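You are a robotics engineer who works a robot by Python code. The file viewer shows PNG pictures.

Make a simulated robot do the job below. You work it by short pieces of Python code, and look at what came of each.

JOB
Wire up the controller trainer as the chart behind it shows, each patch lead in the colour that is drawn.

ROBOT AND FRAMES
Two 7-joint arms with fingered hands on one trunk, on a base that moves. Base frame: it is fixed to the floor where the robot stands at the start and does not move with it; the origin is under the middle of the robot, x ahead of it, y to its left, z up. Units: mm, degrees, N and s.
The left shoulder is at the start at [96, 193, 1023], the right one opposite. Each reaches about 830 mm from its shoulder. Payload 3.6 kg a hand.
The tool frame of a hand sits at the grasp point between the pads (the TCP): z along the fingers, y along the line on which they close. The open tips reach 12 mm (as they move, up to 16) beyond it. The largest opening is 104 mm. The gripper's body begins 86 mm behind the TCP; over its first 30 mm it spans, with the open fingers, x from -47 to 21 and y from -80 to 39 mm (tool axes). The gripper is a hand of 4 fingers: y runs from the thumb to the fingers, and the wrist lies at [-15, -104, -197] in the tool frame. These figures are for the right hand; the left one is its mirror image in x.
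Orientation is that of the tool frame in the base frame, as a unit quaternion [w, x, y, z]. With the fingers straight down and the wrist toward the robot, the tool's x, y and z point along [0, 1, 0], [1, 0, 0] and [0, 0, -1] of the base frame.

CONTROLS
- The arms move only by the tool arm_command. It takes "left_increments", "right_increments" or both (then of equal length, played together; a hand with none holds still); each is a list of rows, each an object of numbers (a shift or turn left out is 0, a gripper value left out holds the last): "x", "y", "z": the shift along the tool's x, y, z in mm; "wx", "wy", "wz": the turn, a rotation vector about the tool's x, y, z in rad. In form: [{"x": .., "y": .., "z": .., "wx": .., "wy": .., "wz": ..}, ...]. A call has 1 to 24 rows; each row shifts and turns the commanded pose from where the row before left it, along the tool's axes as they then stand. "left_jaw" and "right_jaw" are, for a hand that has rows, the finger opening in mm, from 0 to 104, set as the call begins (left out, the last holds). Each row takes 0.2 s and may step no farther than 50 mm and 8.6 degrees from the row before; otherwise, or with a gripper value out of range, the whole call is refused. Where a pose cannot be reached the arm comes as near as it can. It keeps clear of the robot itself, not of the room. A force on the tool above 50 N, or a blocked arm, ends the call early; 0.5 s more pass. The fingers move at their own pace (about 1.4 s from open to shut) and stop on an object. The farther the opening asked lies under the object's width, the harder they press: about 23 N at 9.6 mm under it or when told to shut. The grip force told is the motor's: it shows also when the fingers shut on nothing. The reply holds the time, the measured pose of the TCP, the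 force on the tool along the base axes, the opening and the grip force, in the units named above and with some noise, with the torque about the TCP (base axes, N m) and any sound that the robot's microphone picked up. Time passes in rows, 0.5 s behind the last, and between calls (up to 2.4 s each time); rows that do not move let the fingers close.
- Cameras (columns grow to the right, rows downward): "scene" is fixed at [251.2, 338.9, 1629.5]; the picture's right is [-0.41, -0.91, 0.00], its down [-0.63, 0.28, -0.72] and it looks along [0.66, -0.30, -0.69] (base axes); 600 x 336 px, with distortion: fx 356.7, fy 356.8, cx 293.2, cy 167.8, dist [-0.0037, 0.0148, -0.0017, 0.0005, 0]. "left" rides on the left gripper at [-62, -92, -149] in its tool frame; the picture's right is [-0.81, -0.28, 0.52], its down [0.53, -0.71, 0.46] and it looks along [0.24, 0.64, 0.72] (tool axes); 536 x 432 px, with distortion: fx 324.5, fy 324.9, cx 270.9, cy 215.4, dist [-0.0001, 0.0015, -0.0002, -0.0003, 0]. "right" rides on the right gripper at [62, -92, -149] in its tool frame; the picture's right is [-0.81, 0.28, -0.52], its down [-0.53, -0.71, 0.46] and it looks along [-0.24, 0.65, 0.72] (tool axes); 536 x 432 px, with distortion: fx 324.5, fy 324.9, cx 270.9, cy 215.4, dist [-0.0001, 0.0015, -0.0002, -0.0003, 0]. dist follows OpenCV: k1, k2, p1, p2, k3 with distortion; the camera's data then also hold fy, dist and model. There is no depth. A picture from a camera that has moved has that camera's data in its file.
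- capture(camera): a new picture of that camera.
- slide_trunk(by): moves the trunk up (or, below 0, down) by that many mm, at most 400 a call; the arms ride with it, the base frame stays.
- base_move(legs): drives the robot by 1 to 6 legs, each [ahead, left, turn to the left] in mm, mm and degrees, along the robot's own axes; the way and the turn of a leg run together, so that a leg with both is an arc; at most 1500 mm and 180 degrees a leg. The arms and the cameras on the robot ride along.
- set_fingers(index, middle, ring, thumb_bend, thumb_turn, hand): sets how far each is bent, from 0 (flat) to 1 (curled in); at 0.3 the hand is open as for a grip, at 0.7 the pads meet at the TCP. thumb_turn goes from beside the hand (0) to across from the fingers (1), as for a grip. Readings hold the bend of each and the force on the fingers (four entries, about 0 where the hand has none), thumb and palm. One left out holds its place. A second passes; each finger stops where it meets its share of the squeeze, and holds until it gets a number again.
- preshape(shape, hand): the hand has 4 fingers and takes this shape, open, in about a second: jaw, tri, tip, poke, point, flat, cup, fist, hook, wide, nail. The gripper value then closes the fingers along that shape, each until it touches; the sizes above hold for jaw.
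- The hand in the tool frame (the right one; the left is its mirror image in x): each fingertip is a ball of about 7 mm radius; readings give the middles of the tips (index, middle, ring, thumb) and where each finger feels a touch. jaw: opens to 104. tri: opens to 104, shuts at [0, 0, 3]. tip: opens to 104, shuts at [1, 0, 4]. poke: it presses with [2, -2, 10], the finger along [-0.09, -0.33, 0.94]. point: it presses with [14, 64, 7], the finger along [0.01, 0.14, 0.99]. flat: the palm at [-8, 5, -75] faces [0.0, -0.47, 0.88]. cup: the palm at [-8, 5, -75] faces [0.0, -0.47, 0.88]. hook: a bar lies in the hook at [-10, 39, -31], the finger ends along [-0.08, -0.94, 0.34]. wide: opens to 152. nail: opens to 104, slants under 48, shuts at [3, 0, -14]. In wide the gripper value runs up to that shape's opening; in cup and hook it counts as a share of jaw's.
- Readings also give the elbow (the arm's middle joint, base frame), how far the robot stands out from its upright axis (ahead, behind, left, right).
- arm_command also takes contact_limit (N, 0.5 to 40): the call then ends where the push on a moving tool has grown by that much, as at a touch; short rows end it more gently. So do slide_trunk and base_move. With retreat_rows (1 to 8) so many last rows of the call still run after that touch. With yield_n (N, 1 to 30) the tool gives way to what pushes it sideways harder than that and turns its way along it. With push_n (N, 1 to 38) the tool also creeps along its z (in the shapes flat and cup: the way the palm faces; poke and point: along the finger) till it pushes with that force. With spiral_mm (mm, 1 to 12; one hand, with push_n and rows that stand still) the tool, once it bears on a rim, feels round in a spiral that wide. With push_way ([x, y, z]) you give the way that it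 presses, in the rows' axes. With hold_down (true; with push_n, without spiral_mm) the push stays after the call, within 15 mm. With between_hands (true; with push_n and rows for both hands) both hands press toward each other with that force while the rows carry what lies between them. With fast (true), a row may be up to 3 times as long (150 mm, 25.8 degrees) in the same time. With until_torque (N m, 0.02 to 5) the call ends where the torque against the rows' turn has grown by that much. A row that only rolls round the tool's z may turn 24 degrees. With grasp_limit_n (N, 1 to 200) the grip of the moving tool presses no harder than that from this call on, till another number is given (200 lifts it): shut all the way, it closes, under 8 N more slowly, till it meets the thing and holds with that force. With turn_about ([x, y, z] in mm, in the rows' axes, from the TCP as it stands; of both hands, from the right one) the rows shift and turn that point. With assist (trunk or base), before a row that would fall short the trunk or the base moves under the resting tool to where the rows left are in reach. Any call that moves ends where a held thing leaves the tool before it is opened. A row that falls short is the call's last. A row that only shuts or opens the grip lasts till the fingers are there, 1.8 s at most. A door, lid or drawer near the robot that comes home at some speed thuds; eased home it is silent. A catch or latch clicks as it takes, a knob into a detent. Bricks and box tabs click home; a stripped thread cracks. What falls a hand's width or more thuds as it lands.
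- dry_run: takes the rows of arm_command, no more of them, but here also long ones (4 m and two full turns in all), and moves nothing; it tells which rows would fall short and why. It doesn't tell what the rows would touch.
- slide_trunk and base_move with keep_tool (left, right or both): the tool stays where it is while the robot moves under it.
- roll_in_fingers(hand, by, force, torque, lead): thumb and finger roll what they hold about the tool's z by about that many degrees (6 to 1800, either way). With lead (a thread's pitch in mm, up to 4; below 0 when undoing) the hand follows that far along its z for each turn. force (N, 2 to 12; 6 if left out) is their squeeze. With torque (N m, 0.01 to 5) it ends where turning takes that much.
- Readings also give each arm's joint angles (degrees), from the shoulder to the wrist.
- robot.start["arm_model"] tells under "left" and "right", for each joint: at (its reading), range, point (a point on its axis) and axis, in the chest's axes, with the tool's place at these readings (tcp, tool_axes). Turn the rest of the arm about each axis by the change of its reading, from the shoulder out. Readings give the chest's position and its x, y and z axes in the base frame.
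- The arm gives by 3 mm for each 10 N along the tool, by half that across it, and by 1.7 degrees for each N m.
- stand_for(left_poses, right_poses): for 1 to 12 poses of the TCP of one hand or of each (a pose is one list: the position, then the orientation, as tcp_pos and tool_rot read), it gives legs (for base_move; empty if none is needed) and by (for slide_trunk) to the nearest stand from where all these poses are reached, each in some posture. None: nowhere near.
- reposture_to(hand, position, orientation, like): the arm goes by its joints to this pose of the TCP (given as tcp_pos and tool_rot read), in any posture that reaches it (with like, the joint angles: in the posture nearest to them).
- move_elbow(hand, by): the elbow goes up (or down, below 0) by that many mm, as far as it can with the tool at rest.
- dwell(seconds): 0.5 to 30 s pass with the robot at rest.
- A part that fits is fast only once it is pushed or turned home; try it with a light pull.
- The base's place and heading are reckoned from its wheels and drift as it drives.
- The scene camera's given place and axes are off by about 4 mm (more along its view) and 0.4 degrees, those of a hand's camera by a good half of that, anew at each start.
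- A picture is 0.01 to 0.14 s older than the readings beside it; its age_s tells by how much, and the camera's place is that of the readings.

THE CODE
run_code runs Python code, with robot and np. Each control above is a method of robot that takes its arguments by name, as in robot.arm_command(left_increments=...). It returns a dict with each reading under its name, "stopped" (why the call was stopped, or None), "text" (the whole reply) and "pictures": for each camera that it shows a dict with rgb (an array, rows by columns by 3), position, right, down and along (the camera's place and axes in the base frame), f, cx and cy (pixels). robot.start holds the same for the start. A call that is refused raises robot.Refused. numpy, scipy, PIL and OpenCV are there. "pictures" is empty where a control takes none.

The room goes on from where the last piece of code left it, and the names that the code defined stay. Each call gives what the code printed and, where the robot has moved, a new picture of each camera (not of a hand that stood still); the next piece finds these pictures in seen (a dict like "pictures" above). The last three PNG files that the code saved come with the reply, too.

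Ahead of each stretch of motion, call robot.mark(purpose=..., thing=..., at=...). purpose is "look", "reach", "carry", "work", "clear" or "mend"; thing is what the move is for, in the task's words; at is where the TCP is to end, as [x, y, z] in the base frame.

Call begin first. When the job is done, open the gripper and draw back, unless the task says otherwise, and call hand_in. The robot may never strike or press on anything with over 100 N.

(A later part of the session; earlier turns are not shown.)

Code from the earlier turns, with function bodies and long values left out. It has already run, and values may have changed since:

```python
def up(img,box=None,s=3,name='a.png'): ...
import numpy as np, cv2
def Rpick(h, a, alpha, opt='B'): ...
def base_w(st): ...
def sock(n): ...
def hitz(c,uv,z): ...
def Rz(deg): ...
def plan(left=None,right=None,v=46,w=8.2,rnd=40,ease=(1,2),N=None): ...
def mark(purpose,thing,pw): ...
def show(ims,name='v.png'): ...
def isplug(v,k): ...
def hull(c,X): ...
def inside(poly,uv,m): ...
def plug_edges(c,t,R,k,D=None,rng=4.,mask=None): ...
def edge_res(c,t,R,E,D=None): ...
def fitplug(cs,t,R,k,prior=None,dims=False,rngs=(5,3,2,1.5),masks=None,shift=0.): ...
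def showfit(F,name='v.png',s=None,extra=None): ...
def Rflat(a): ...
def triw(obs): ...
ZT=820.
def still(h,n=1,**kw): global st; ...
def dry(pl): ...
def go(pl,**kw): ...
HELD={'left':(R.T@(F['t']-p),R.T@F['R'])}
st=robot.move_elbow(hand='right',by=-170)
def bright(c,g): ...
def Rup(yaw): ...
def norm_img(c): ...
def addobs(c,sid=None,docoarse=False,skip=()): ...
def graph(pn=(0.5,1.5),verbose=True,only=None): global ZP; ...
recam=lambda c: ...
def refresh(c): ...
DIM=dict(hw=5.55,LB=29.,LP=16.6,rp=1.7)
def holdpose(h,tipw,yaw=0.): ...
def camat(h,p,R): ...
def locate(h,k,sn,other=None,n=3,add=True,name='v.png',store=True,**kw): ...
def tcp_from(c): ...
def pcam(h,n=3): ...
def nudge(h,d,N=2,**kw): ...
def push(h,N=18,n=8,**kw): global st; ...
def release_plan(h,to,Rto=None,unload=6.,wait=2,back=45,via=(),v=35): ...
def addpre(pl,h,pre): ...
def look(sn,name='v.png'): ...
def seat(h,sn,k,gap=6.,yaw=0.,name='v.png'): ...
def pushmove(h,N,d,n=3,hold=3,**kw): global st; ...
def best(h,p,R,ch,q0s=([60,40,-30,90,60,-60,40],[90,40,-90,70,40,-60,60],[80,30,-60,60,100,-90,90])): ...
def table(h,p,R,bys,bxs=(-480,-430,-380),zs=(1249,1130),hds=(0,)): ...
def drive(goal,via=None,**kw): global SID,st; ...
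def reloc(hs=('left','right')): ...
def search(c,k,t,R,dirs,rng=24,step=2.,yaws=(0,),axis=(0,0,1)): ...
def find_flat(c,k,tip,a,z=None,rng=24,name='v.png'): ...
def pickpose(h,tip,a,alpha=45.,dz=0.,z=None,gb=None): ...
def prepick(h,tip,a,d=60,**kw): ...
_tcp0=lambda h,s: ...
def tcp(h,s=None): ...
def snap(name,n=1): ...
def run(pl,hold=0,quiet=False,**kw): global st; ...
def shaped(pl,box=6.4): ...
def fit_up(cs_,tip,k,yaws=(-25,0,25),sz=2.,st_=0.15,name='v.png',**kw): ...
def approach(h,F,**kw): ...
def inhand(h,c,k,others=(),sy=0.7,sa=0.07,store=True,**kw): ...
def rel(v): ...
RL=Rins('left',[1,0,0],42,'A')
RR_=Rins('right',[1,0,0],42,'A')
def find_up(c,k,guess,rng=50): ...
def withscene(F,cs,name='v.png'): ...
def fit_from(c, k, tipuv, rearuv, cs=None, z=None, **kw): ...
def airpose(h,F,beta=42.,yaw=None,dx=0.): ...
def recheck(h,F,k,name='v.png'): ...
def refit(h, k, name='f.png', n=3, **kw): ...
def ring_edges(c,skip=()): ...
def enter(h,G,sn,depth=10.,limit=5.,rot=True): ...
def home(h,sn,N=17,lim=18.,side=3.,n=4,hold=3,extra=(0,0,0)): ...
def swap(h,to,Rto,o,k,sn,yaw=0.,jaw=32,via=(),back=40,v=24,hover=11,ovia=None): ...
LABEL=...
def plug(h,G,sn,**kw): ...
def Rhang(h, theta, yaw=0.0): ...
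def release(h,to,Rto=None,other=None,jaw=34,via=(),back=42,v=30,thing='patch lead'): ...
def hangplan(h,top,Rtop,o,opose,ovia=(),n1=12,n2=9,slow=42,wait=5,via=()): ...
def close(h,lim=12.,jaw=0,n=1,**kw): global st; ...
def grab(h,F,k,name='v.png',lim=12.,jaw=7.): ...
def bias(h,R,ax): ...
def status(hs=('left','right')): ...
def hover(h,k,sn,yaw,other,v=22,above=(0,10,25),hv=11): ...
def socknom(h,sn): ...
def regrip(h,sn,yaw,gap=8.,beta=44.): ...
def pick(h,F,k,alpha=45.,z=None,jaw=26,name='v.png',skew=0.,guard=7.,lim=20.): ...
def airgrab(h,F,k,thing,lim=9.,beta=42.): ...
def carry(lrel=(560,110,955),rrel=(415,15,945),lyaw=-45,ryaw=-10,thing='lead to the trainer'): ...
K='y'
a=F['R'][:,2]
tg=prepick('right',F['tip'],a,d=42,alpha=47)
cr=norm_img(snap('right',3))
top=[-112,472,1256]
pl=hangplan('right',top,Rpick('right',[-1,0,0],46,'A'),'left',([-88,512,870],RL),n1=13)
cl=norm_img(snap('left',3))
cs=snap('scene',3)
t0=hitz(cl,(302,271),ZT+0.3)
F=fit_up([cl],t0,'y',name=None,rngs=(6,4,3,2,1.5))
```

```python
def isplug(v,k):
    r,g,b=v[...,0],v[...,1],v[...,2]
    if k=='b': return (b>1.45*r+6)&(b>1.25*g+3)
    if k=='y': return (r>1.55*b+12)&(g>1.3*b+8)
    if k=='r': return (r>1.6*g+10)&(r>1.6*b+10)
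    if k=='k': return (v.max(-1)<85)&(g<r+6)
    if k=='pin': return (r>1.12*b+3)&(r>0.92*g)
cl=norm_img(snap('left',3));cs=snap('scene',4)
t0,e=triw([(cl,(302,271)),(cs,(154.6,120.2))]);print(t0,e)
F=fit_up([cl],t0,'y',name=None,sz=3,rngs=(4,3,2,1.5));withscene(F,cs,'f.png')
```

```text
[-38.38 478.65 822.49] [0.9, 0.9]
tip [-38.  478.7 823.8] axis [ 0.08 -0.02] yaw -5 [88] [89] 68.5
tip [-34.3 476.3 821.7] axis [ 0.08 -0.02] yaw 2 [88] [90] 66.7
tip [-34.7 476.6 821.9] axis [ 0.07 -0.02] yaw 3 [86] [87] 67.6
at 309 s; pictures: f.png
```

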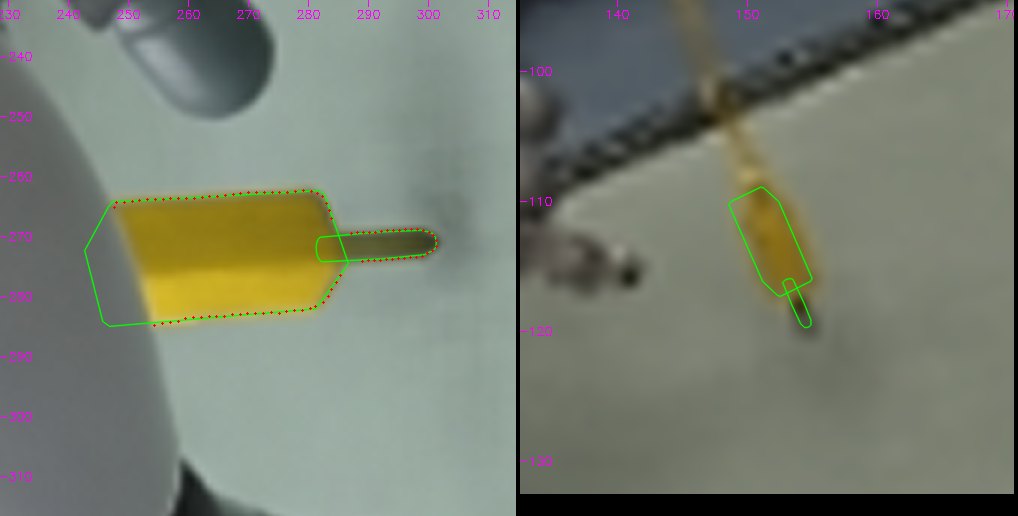

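```python
F=fitplug([cl],np.array([-37.8,478,839.4]),Rup(0),'y',prior=lambda t,R:np.r_[(t+DIM['LP']*R[:,2]-[-36.5,477.6,822.8])/1.5,R[:2,2]/0.15],rngs=(3,2,1.5));print(F['tip'],F['R'][:,2])
G=airgrab('left',F,'y','hanging plug of the yellow lead')
```

```text
[-36.07 477.45 822.62] [ 0.07 -0.02 -1.  ]
left p [-44.  475.7 862.2] err [-1.8 -3.  -0.9] 0.2 F [ 0.7  0.5 -1.2] w 40.6 g 0.0 q [ 19  20 -34 123  21 -52 -63] t 311.0
tip [-35.5 476.8 821.9] axis [ 0.08 -0.02] yaw 1 [4, 88] [5, 89] want-have [ 2.2 -0.1 -1.3]
off [ 1.1 -0.9  1.5]
close None w 4.8 g 8.7 tips [-1.5, 7.8, 4.1] [1.1, -12.9, 3.5] [0.67, 0.96, 0.98, 0.66, 1.0] [9.8, 0.0, 0.1, 0.0, 9.8, 0.0] t 316.9
left tip in hand [-25.6  -5.3  34. ] beta 41.6 skew -4.3 (tips 1.7) roll 1.9 pinch in plug [ -1.1  -0.2 -22.9] [102] [103] tipW [-36.9 481.9 821.5] axis [0.07 0.06]
at 318 s; pictures: scene, left, r.png, v.png
```

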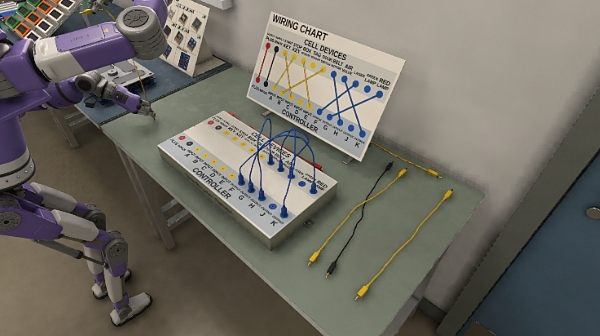

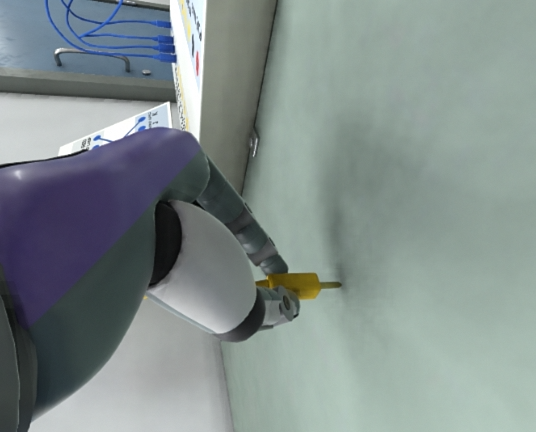

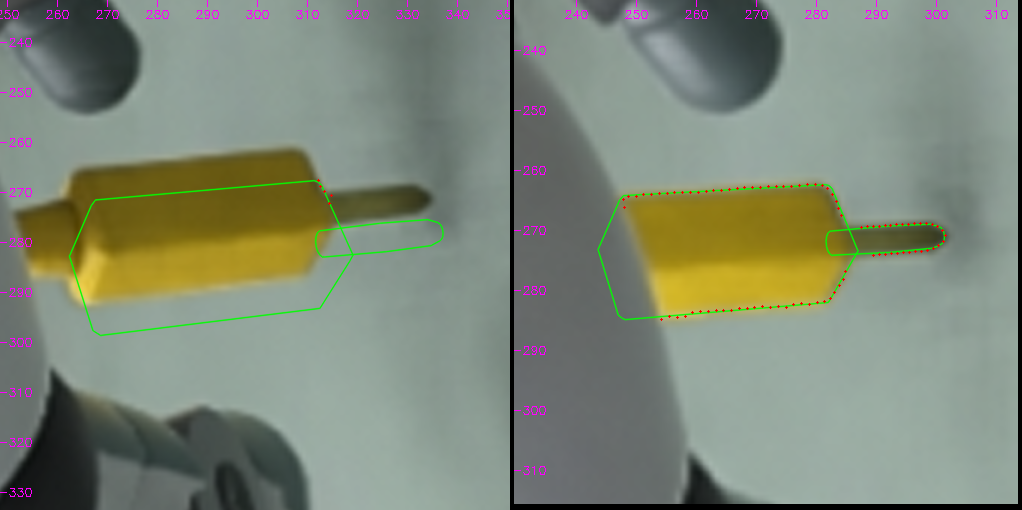

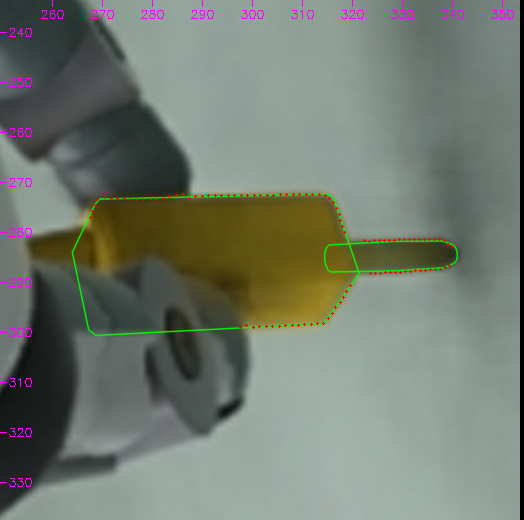

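```python
import inspect
status();print(tcp('left')[0].round(1),tcp('right')[0].round(1),base_w(st))
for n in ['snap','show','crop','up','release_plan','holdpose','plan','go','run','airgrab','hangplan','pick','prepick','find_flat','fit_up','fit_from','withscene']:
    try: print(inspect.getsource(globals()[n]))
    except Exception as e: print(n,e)
```

```text
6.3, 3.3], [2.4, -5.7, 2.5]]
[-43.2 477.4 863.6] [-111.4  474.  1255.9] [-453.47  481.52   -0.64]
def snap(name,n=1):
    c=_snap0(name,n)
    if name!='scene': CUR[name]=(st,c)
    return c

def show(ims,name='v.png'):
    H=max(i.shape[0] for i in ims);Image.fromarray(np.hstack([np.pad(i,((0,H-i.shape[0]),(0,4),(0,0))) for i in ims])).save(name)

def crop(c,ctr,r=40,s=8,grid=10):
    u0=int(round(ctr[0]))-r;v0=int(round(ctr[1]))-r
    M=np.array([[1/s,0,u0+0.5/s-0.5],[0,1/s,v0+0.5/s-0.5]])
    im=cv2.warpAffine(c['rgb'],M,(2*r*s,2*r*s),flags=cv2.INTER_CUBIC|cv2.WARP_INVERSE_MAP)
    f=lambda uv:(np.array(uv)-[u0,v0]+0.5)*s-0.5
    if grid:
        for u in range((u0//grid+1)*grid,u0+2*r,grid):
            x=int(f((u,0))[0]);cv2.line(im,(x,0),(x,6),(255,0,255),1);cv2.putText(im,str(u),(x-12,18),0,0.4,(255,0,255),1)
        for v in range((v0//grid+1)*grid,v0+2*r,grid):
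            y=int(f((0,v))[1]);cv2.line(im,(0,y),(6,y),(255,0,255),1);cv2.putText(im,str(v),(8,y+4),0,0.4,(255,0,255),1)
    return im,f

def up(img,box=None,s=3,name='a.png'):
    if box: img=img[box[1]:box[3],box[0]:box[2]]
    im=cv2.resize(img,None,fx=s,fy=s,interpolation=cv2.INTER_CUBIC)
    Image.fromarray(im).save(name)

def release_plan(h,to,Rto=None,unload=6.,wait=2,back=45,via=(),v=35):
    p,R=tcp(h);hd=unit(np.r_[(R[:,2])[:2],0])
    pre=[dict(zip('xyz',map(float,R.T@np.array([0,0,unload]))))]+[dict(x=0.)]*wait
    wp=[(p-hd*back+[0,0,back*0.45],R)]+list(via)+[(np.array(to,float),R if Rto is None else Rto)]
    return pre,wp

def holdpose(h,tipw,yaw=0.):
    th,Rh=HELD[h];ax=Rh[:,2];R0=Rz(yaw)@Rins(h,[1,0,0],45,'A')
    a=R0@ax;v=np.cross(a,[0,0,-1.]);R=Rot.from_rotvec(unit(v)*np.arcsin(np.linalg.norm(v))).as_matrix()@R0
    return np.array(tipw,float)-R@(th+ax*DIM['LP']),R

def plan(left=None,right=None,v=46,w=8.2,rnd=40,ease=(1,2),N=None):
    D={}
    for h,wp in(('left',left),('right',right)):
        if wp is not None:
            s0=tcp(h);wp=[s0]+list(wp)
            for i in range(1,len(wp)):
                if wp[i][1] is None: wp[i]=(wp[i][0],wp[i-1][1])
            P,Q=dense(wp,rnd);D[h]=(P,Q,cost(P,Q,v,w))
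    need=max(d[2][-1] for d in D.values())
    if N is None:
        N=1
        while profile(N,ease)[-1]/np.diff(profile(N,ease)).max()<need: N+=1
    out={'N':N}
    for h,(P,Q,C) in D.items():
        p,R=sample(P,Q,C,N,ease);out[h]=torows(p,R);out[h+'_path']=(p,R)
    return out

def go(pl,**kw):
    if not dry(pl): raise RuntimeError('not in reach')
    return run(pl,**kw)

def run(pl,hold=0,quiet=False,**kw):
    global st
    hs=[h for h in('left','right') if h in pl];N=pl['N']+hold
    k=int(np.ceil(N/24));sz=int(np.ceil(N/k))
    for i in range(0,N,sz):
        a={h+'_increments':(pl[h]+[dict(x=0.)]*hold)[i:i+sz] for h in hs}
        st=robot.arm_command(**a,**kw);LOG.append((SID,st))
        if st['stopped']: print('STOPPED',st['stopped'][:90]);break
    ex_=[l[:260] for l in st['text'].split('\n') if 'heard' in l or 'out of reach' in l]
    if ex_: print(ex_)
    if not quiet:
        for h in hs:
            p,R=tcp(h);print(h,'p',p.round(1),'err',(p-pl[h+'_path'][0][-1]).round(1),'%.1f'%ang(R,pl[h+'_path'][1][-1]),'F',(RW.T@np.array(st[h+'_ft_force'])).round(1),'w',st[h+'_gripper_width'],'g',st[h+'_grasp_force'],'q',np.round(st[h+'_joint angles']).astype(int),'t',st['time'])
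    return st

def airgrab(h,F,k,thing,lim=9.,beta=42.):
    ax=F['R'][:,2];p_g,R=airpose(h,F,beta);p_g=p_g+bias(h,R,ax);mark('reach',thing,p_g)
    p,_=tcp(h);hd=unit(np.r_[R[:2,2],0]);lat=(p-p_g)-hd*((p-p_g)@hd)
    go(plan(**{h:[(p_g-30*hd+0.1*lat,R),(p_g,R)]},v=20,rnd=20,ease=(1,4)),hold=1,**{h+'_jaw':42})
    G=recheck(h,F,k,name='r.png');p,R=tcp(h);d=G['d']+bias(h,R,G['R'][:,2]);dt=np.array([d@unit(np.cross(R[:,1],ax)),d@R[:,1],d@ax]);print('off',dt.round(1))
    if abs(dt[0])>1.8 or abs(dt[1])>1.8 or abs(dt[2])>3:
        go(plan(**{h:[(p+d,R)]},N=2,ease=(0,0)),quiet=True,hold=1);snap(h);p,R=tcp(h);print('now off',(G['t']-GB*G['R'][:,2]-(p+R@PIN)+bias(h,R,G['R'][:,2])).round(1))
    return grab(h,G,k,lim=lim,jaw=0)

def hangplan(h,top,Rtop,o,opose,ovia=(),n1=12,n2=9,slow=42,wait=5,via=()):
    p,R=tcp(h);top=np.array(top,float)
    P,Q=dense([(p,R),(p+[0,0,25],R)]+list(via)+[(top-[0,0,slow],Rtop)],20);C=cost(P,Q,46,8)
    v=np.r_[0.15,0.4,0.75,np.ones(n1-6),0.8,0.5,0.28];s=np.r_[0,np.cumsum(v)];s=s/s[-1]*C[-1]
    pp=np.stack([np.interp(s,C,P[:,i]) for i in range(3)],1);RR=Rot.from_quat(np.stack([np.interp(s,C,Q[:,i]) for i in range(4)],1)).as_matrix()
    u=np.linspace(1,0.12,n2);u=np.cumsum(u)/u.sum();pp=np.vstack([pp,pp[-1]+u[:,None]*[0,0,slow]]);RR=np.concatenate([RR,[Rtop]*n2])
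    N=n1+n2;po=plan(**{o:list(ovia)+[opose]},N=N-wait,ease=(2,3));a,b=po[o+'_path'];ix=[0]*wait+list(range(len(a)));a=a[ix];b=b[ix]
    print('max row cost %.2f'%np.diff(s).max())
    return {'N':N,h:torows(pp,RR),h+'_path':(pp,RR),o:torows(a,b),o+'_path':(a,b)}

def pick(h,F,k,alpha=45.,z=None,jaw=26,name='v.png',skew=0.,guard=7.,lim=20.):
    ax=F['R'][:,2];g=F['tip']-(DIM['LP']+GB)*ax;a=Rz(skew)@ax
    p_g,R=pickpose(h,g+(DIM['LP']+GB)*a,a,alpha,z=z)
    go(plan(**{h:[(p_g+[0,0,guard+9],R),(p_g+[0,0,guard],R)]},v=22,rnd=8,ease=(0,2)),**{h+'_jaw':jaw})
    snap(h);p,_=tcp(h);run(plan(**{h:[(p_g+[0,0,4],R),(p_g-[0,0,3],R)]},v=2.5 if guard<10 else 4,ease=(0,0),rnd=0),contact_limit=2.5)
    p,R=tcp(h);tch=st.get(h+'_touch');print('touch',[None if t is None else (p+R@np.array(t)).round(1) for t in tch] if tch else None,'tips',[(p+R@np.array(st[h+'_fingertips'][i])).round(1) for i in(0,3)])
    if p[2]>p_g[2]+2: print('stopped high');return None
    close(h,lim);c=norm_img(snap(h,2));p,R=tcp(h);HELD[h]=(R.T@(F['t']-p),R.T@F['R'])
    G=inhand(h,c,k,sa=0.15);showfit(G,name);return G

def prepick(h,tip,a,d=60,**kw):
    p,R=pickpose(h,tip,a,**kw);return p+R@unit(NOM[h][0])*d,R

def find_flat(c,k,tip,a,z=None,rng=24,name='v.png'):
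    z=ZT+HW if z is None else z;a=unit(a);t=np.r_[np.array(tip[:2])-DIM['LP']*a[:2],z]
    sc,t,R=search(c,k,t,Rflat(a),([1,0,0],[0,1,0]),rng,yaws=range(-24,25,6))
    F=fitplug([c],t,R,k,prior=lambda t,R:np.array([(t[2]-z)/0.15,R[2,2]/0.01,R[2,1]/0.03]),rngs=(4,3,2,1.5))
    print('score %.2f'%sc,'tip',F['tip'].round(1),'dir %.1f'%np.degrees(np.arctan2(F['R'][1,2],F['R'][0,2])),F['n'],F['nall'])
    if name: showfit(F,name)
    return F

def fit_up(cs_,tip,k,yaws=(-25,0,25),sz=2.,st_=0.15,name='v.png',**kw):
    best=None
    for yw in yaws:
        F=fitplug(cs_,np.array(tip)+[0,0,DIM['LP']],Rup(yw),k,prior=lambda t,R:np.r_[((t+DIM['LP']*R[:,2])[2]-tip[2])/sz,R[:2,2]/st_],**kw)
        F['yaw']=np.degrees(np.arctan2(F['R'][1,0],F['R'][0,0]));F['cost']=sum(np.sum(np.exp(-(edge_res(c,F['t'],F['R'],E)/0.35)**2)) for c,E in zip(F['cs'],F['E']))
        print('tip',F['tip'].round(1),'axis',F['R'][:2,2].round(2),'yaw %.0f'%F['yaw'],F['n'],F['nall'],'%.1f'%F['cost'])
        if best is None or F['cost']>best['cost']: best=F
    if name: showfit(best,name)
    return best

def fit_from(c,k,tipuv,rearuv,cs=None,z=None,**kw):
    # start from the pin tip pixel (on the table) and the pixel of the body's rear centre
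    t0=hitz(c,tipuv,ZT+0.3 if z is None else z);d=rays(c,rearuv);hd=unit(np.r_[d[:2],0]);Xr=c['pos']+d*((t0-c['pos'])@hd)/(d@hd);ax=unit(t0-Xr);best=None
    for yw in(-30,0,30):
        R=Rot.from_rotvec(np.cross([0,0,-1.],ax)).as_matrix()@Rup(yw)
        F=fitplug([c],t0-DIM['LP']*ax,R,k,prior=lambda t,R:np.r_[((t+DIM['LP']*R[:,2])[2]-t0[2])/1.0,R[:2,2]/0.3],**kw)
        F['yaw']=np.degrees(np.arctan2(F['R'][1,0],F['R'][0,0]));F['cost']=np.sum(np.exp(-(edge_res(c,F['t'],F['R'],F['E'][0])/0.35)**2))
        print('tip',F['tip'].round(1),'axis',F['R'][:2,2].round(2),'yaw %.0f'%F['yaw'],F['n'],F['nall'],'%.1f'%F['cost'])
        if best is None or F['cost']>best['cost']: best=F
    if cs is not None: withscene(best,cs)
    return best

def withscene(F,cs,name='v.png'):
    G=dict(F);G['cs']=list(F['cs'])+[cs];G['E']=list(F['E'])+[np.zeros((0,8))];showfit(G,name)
at 318 s; pictures: none, as the robot has not moved
```

```python
status()
cs=snap('scene');cl=snap('left');cr=snap('right')
show([cs['rgb'],cl['rgb'],cr['rgb']],'v.png')
print(HELD.keys(),K)
```

```text
left w 4.8 g 8.7 [-1.5, 7.8, 4.1] [1.1, -12.9, 3.5] touch [[-1.5, 4.1, 3.9], [-0.2, -6.6, 2.2]]
right w 5.8 g 9.3 [1.0, 9.5, 3.8] [2.8, -11.1, 3.1] touch [[1.6, 6.3, 3.3], [2.4, -5.7, 2.5]]
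dict_keys(['left', 'right']) y
at 318 s; pictures: v.png
```

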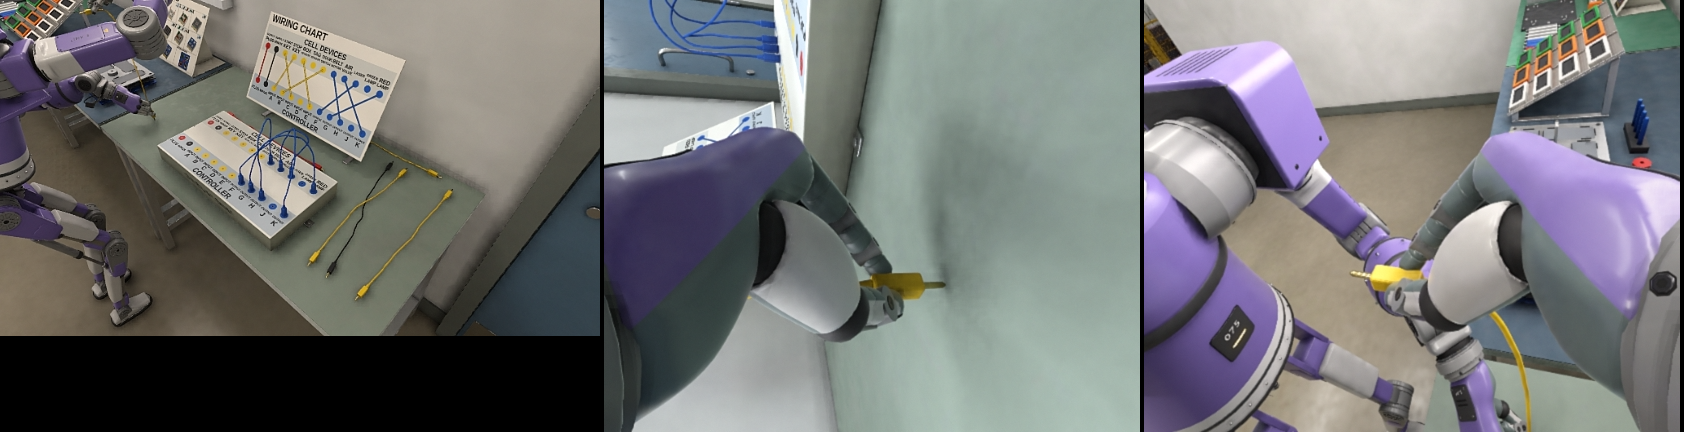

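```python
print(sock('T6'),sock('B3'),LABEL['T6'],LABEL['B3'])
ok=carry(lrel=(560,65,955),thing='yellow lead to the trainer')
print(ok)
if ok:
    cs=snap('scene');show([cs['rgb'],snap('left')['rgb'],snap('right')['rgb']],'v.png')
```

```text
[ 60.   -22.   880.04] [-60.   110.   880.04] DOOR SWITCH INPUT B
left w 4.7 g 9.7 [-1.5, 7.8, 4.1] [1.1, -12.9, 3.5] touch [[-0.9, 3.9, 3.8], [0.2, -9.4, 3.4]]
right w 5.5 g 9.1 [1.0, 9.5, 3.8] [1.7, -11.9, 2.2] touch [[0.8, 6.6, 3.9], [1.8, -6.1, 3.3]]
right tip in hand [26.9  0.6 30.9] beta 46.0 skew 1.1 (tips 2.7) roll 0.2 pinch in plug [ -2.3  -1.1 -21.1] [86] [92] tipW [ -76.   488.3 1199.2] axis [-0.1   0.02]
right p [-40.3 493.6 984.8] err [ 1.5  0.9 -1. ] 0.2 F [ 0.  -1.4 -0.2] w 5.4 g 8.7 q [  97   34 -103  136   12  -69   21] t 324.3
left w 1.7 g 8.7 [-2.8, 8.3, 5.1] [0.0, -13.2, 2.6] touch [[-2.7, 4.0, 4.7], [-1.7, -7.8, 4.6]]
right w 5.4 g 8.7 [1.0, 9.5, 3.8] [0.9, -11.6, 2.7] touch [[0.9, 5.3, 4.3], [1.9, -6.7, 2.6]]
True
at 324 s; pictures: scene, right, left, v.png
```

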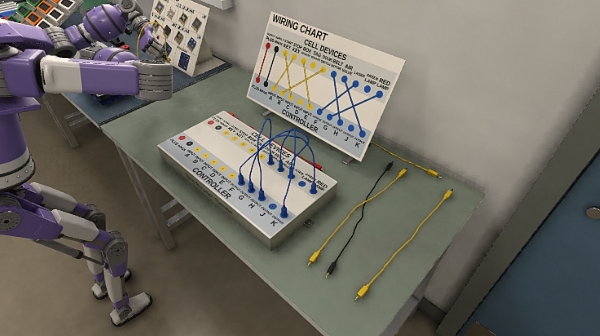

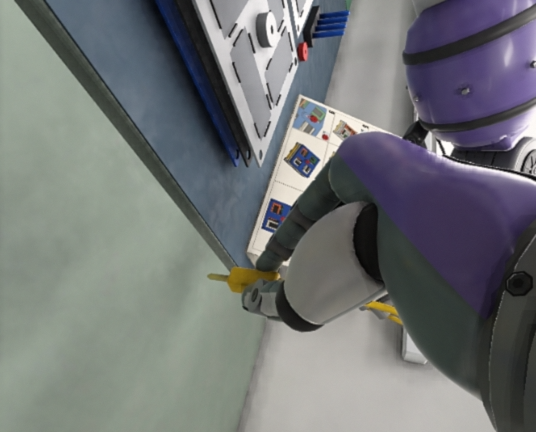

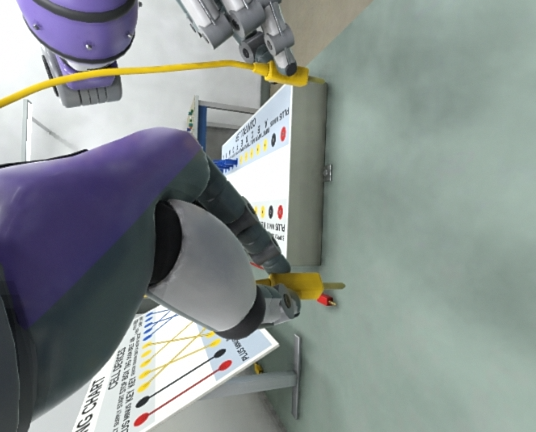

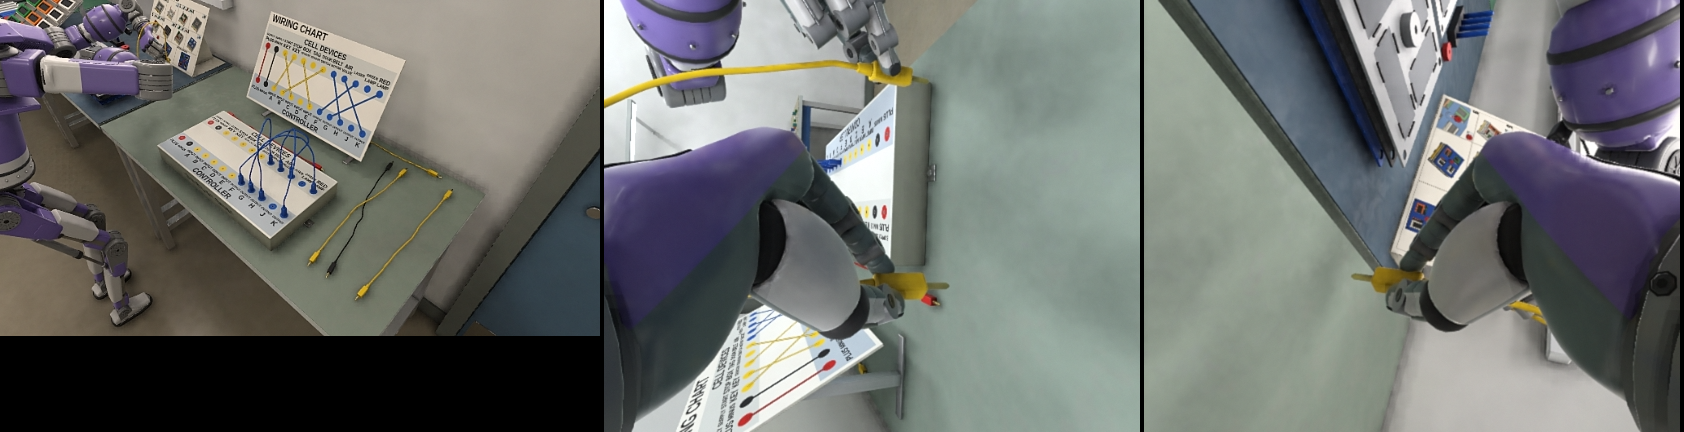

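```python
G=refit('left','y',name='f.png')
drive([-528,20,0]);reloc();status()
G=refit('left','y',name='g.png')
```

```text
left tip in hand [-27.2  -6.8  34.3] beta 43.2 skew -6.8 (tips 3.1) roll 0.9 pinch in plug [ -2.   -0.4 -23.5] [103] [110] tipW [107.  543.  953.8] axis [0.01 0.05]
drive None [-533.9   27.1   -0.3] t 329.2 []
left (11, array([ 2. ,  9.8, -1.1,  1.1, -0.1,  4.2]), np.float64(0.14))
right (13, array([ 2.5, 10.1,  0.1, -0.7, -0.4,  3.1]), np.float64(0.12))
{9: array([1033.55,  136.02,  -70.84])} chi [2.6, 1.2]
base [-531.3   35.9   -0.2]
left w 1.5 g 9.1 [-0.4, 8.0, 5.2] [-0.5, -13.0, 3.8] touch [[-0.9, 4.5, 4.5], [-1.0, -8.0, 4.2]]
right w 5.4 g 9.1 [1.0, 9.5, 3.8] [0.9, -11.6, 2.7] touch [[0.9, 5.0, 3.8], [1.5, -7.2, 3.2]]
left tip in hand [-27.2  -2.5  35. ] beta 42.6 skew 0.1 (tips 2.7) roll -5.6 pinch in plug [ -1.  -0. -24.] [66] [91] tipW [ 29.3  92.3 954.9] axis [-0.06 -0.04]
at 330 s; pictures: scene, right, left, f.png, g.png
```

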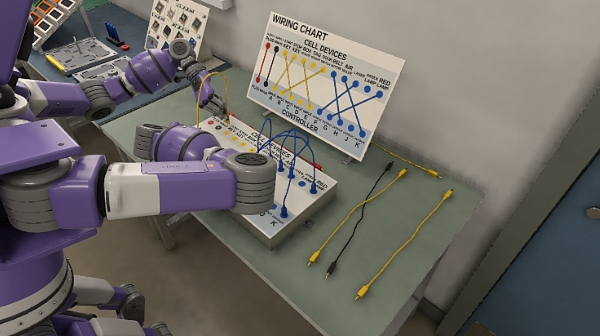

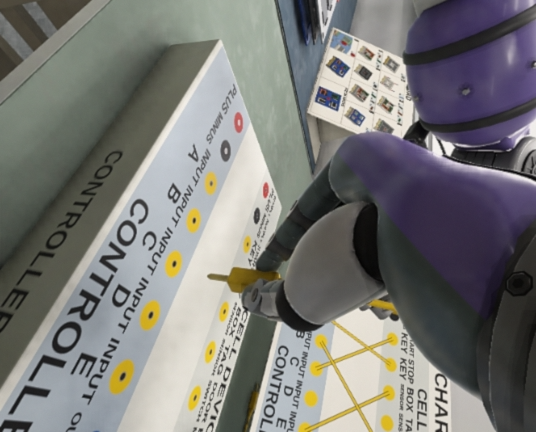

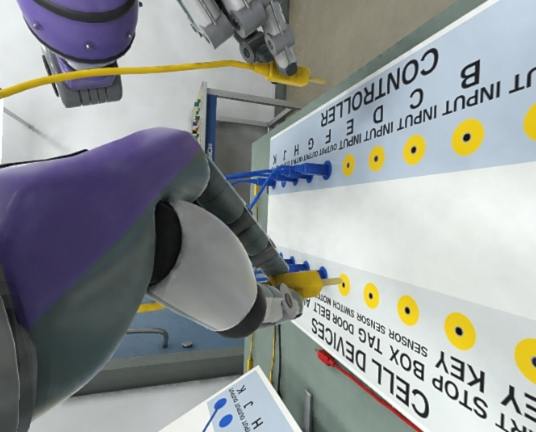

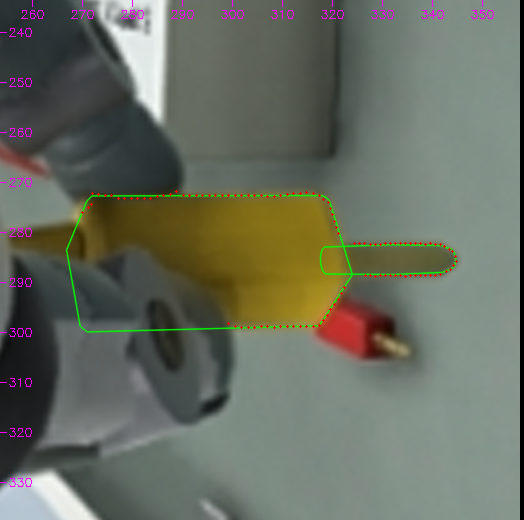

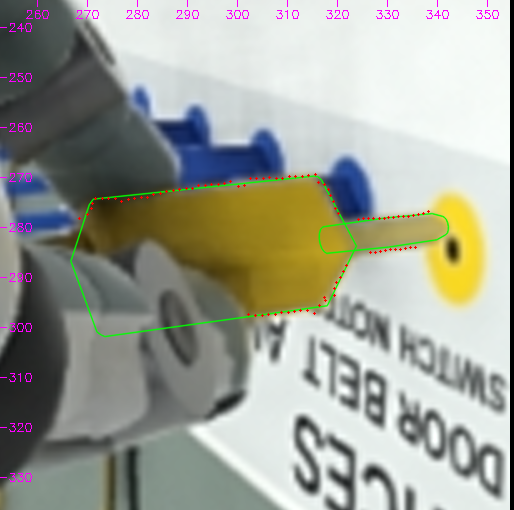

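```python
G=hover('left','y','T6',-45,'right',above=(0,20,22));status()
```

```text
left p [ 57.6 -22.9 934.2] err [ 2.  -1.7 -1. ] 0.2 F [0.4 0.6 0. ] w 1.5 g 9.7 q [  72    8  -37   58   83  -77 -125] t 331.9
left tip in hand [-26.2  -4.4  35.1] beta 42.2 skew -3.3 (tips 0.0) roll -4.8 pinch in plug [ -1.3  -0.5 -23.6] [86, 43] [106, 55] tipW [ 64.  -20.1 890.1] axis [0.04 0.04]
  rings 6 own ring seen True rms 0.16 socket shift [ 0.8  1.8 -0.3] tip-socket [ 3.23  0.1  10.38] tilt 3.3
left w 1.5 g 9.7 [-0.4, 8.0, 5.2] [-0.1, -13.0, 3.8] touch [[-0.9, 4.4, 5.4], [-0.5, -8.2, 3.8]]
right w 5.4 g 9.0 [1.0, 9.5, 3.8] [0.9, -11.6, 2.7] touch [[1.2, 4.9, 4.7], [1.0, -6.3, 3.3]]
at 332 s; pictures: scene, left, v.png
```

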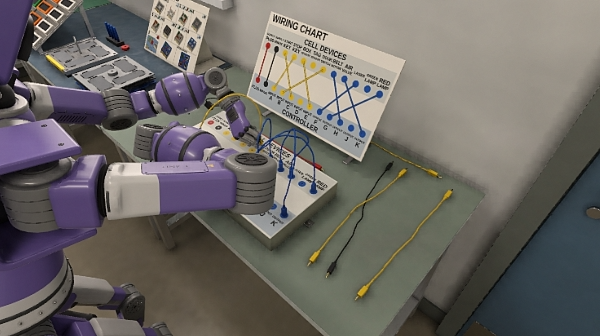

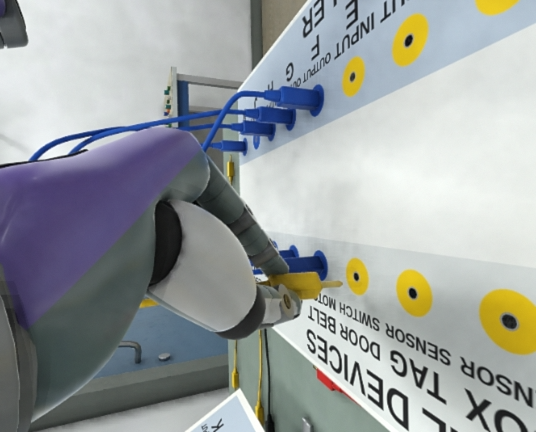

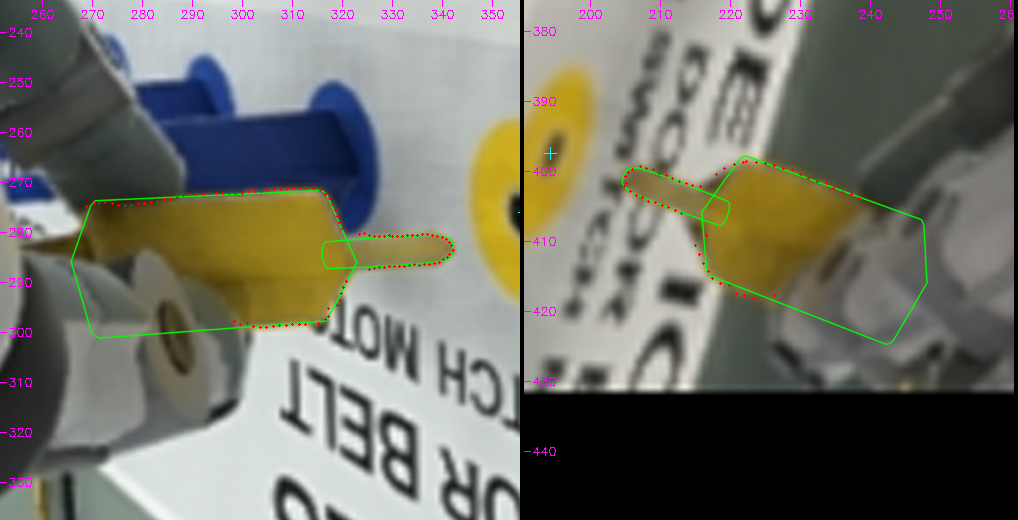

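```python
ok=plug('left',G,'T6');print(ok);status()
```

```text
tip now [-0.6  0.8 -9.4] F [-0.9 -0.5  1.5] w 1.5 8.9 [-0.4, 8.0, 5.2] [1.1, -12.4, 3.4] t 333.6
None ['heard: snap']
moved [  1.1   0.2 -10.7] turn 0.3 F [-1.8 -1.1 14. ] T [-0.09  0.07 -0.01] w 3.2 18.5 [-0.4, 8.0, 5.2] [2.0, -11.1, 2.8] t 335.4
True
left w 3.2 g 18.5 [-0.4, 8.0, 5.2] [2.0, -11.1, 2.8] touch [[-0.4, 4.7, 5.0], [2.8, -7.3, 2.6]]
right w 6.2 g 8.7 [1.0, 9.5, 3.8] [1.7, -11.9, 2.5] touch [[0.5, 6.5, 4.1], [1.1, -6.5, 2.9]]
at 336 s; pictures: scene, left, v.png
```

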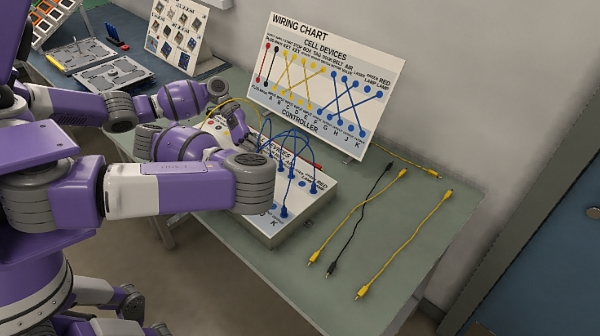

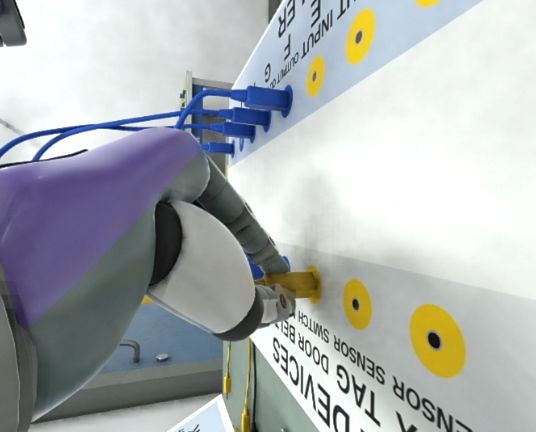

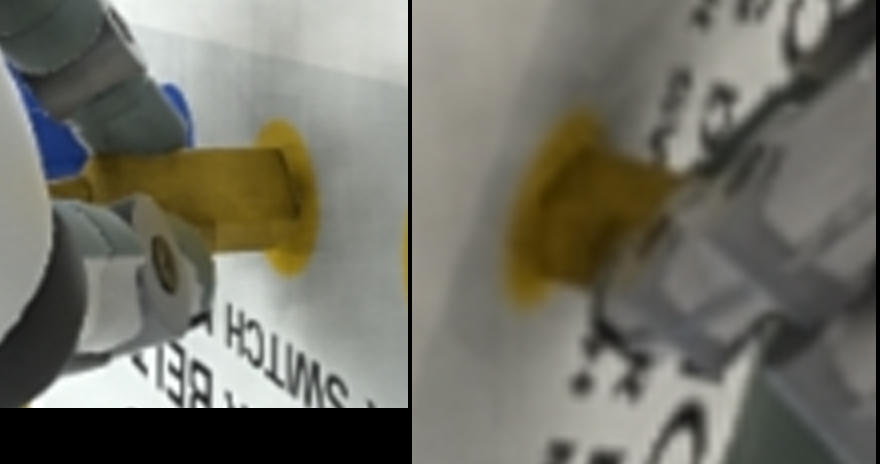

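```python
G=swap('left',[55,215,945],Rz(-45)@RL,'right','y','B3',via=[(np.array([45,110,955.]),Rz(-45)@RL)],ovia=lambda tg:[(tcp('right')[0]+[-5,10,0],tcp('right')[1]),(tg[0]+[-12,-5,35],tg[1])]);status()
```

```text
right tip in hand [26.1  0.9 31.4] beta 45.1 skew 1.4 (tips 2.6) roll 1.2 pinch in plug [ -2.5  -1.2 -20.9] [92] [100] tipW [-111.4   43.9  944. ] axis [0.01 0.  ]
left p [ 55.5 215.5 944.2] err [ 0.5  0.5 -0.8] 0.6 F [-0.1  0.3 -0.1] w 31.9 g 0.1 q [  72   29  -26   53   92  -96 -142] t 339.1
right p [-62.4 110.7 930.9] err [ 1.4  0.6 -0.8] 0.1 F [ 0.2 -0.4 -0.5] w 5.9 g 9.3 q [  94   25 -104  115   14  -49   14] t 339.1
right tip in hand [25.6  0.1 32.3] beta 46.3 skew -0.5 (tips 1.1) roll -0.3 pinch in plug [ -3.8  -1.9 -21.1] [94, 52] [99, 55] tipW [-57.  108.4 889.7] axis [-0.02 -0.04]
  rings 8 own ring seen True rms 0.13 socket shift [ 0.2  0.  -1.7] tip-socket [ 2.86 -1.63 11.33] tilt 2.5
left w 31.9 g 0.1 [-0.7, 23.9, 4.1] [-0.4, -23.8, 2.6] touch None
right w 5.9 g 9.3 [1.0, 9.5, 3.8] [0.8, -12.4, 3.1] touch [[1.0, 6.1, 4.7], [1.2, -5.5, 2.9]]
at 339 s; pictures: scene, right, left, v.png
```

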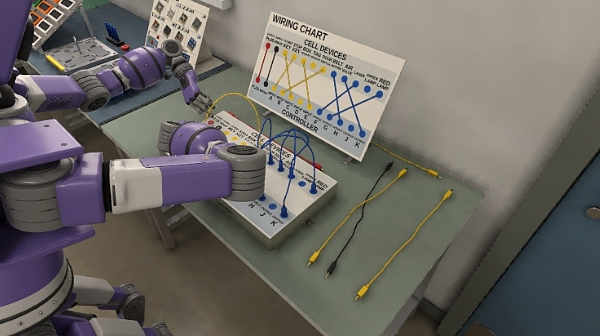

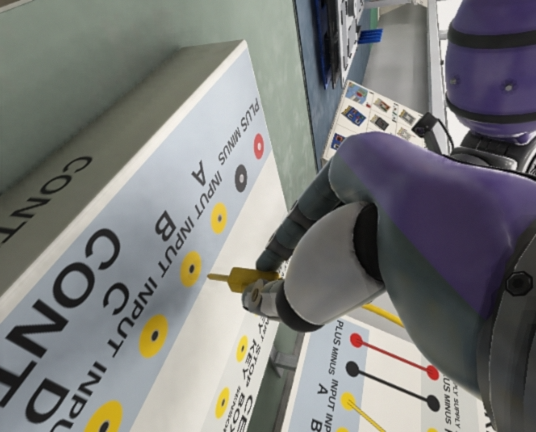

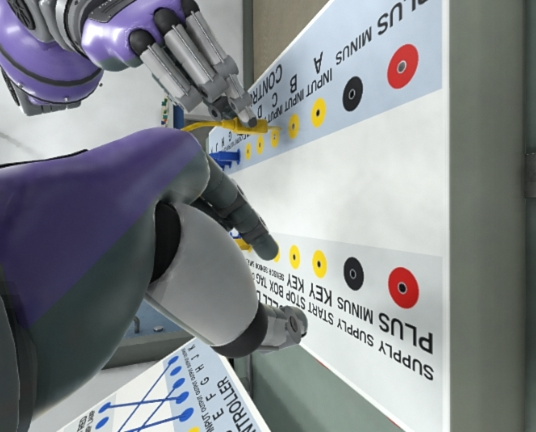

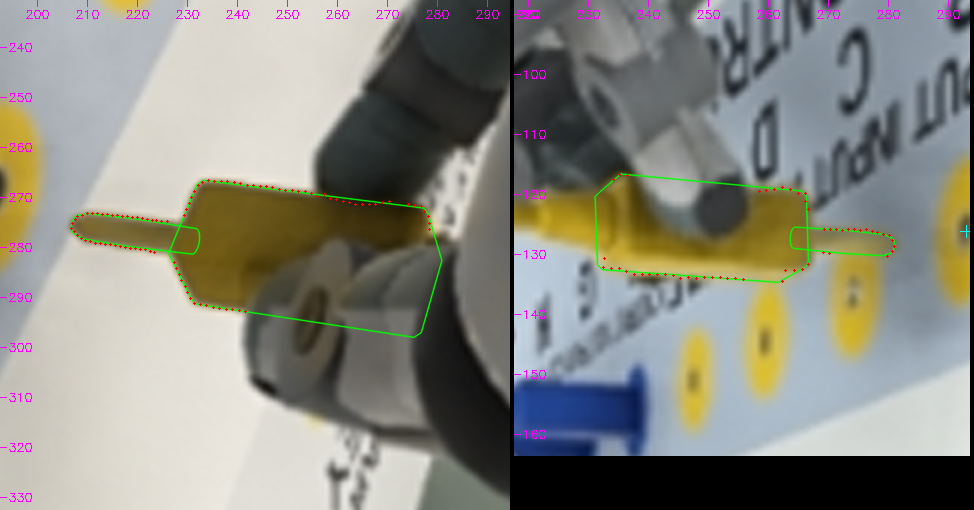

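```python
ok=plug('right',G,'B3');print(ok);status()
```

```text
tip now [ 0.2  0.7 -9.7] F [0.2 0.3 3. ] w 6.0 17.5 [1.0, 9.5, 3.8] [0.8, -12.4, 3.1] t 341.0
None ['heard: snap']
moved [ 0.   0.1 -7.7] turn 0.9 F [-0.4  0.8 15.6] T [ 0.05 -0.03  0.  ] w 5.6 18.0 [1.0, 9.5, 3.8] [0.1, -10.8, 3.0] t 343.1
True
left w 31.9 g 0.1 [-0.7, 23.9, 4.1] [-0.4, -23.8, 2.6] touch None
right w 5.6 g 18.0 [1.0, 9.5, 3.8] [0.1, -10.8, 3.0] touch [[1.1, 5.7, 4.7], [-0.2, -6.3, 2.7]]
at 343 s; pictures: scene, right, v.png
```

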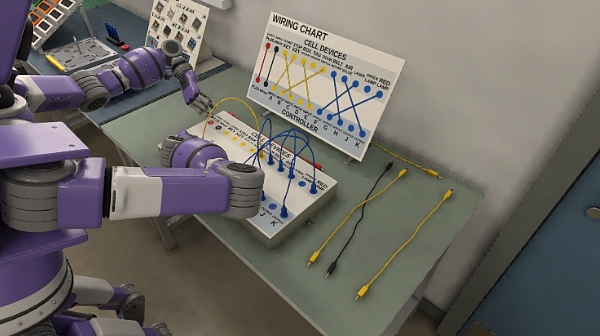

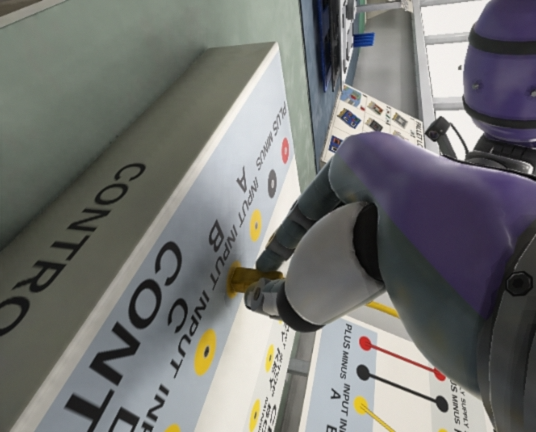

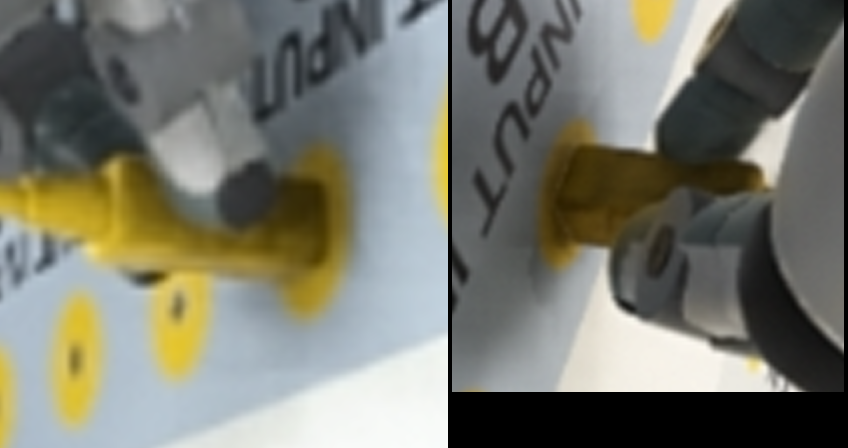

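```python
cs=snap('scene',4)
up(cs['rgb'],(290,120,500,320),s=5,name='a.png')
```

```text
at 343 s; pictures: a.png
```

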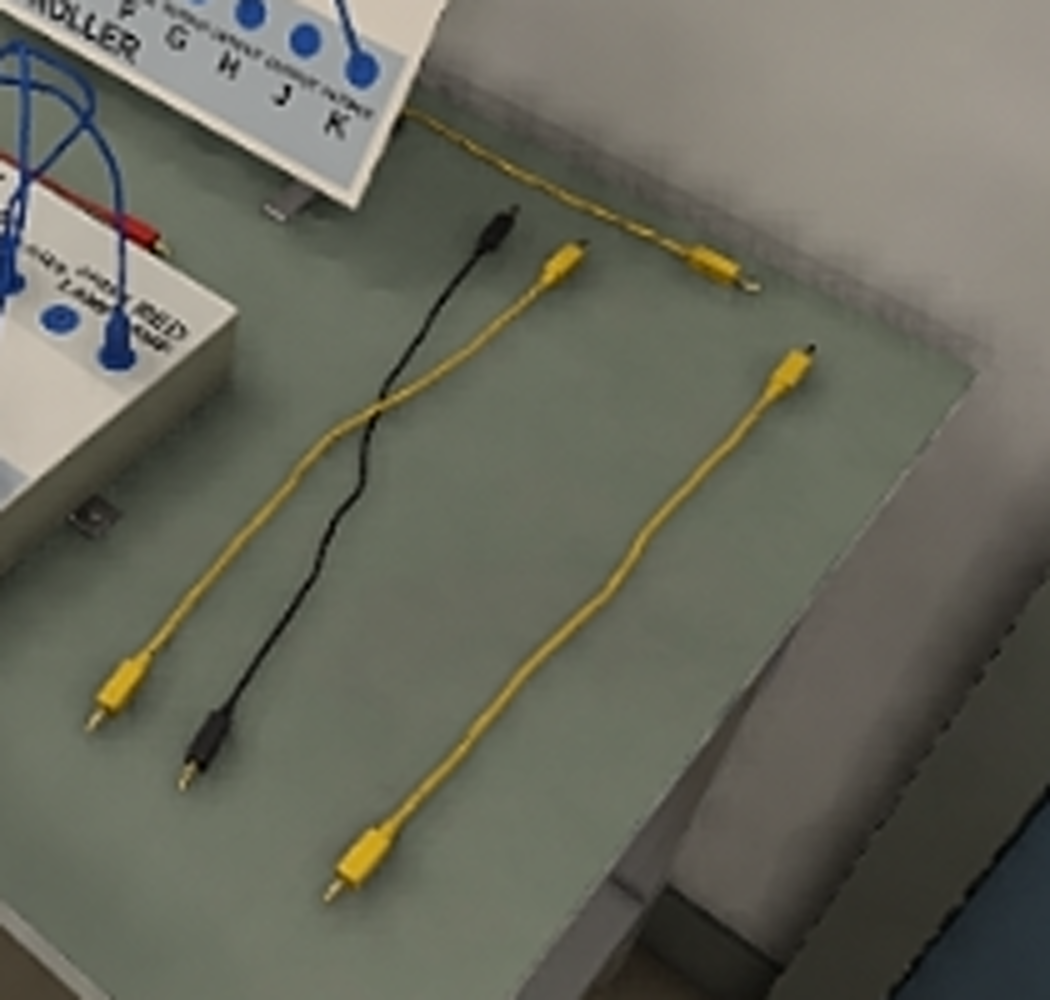

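```python
lp=rel([300,180,900])
release('right',[-135,-10,945],RR_,via=[(np.array([-125,80,945.]),RR_)],other=[(np.array([-40,235,960.]),Rz(-40)@RL),(np.array([-160,230,945.]),Rz(-32)@RL),(lp,Rz(-30)@RL)],thing='yellow lead')
if not st['stopped']:
    cs=snap('scene');show([cs['rgb'],snap('left')['rgb'],snap('right')['rgb']],'v.png')
```

```text
left p [-231.3  214.2  899.1] err [-0.5 -0.6 -0.9] 0.5 F [-0.2 -0.8 -0.6] w 31.9 g 0.0 q [ -11   51   10  131   94  -63 -120] t 346.4
right p [-133.1   -9.6  942.9] err [ 1.9  0.4 -2.1] 0.4 F [ 0.1 -0.3 -0.3] w 35.4 g 0.1 q [  95   52 -108  138   11  -44   11] t 346.4
at 346 s; pictures: scene, right, left, v.png
```

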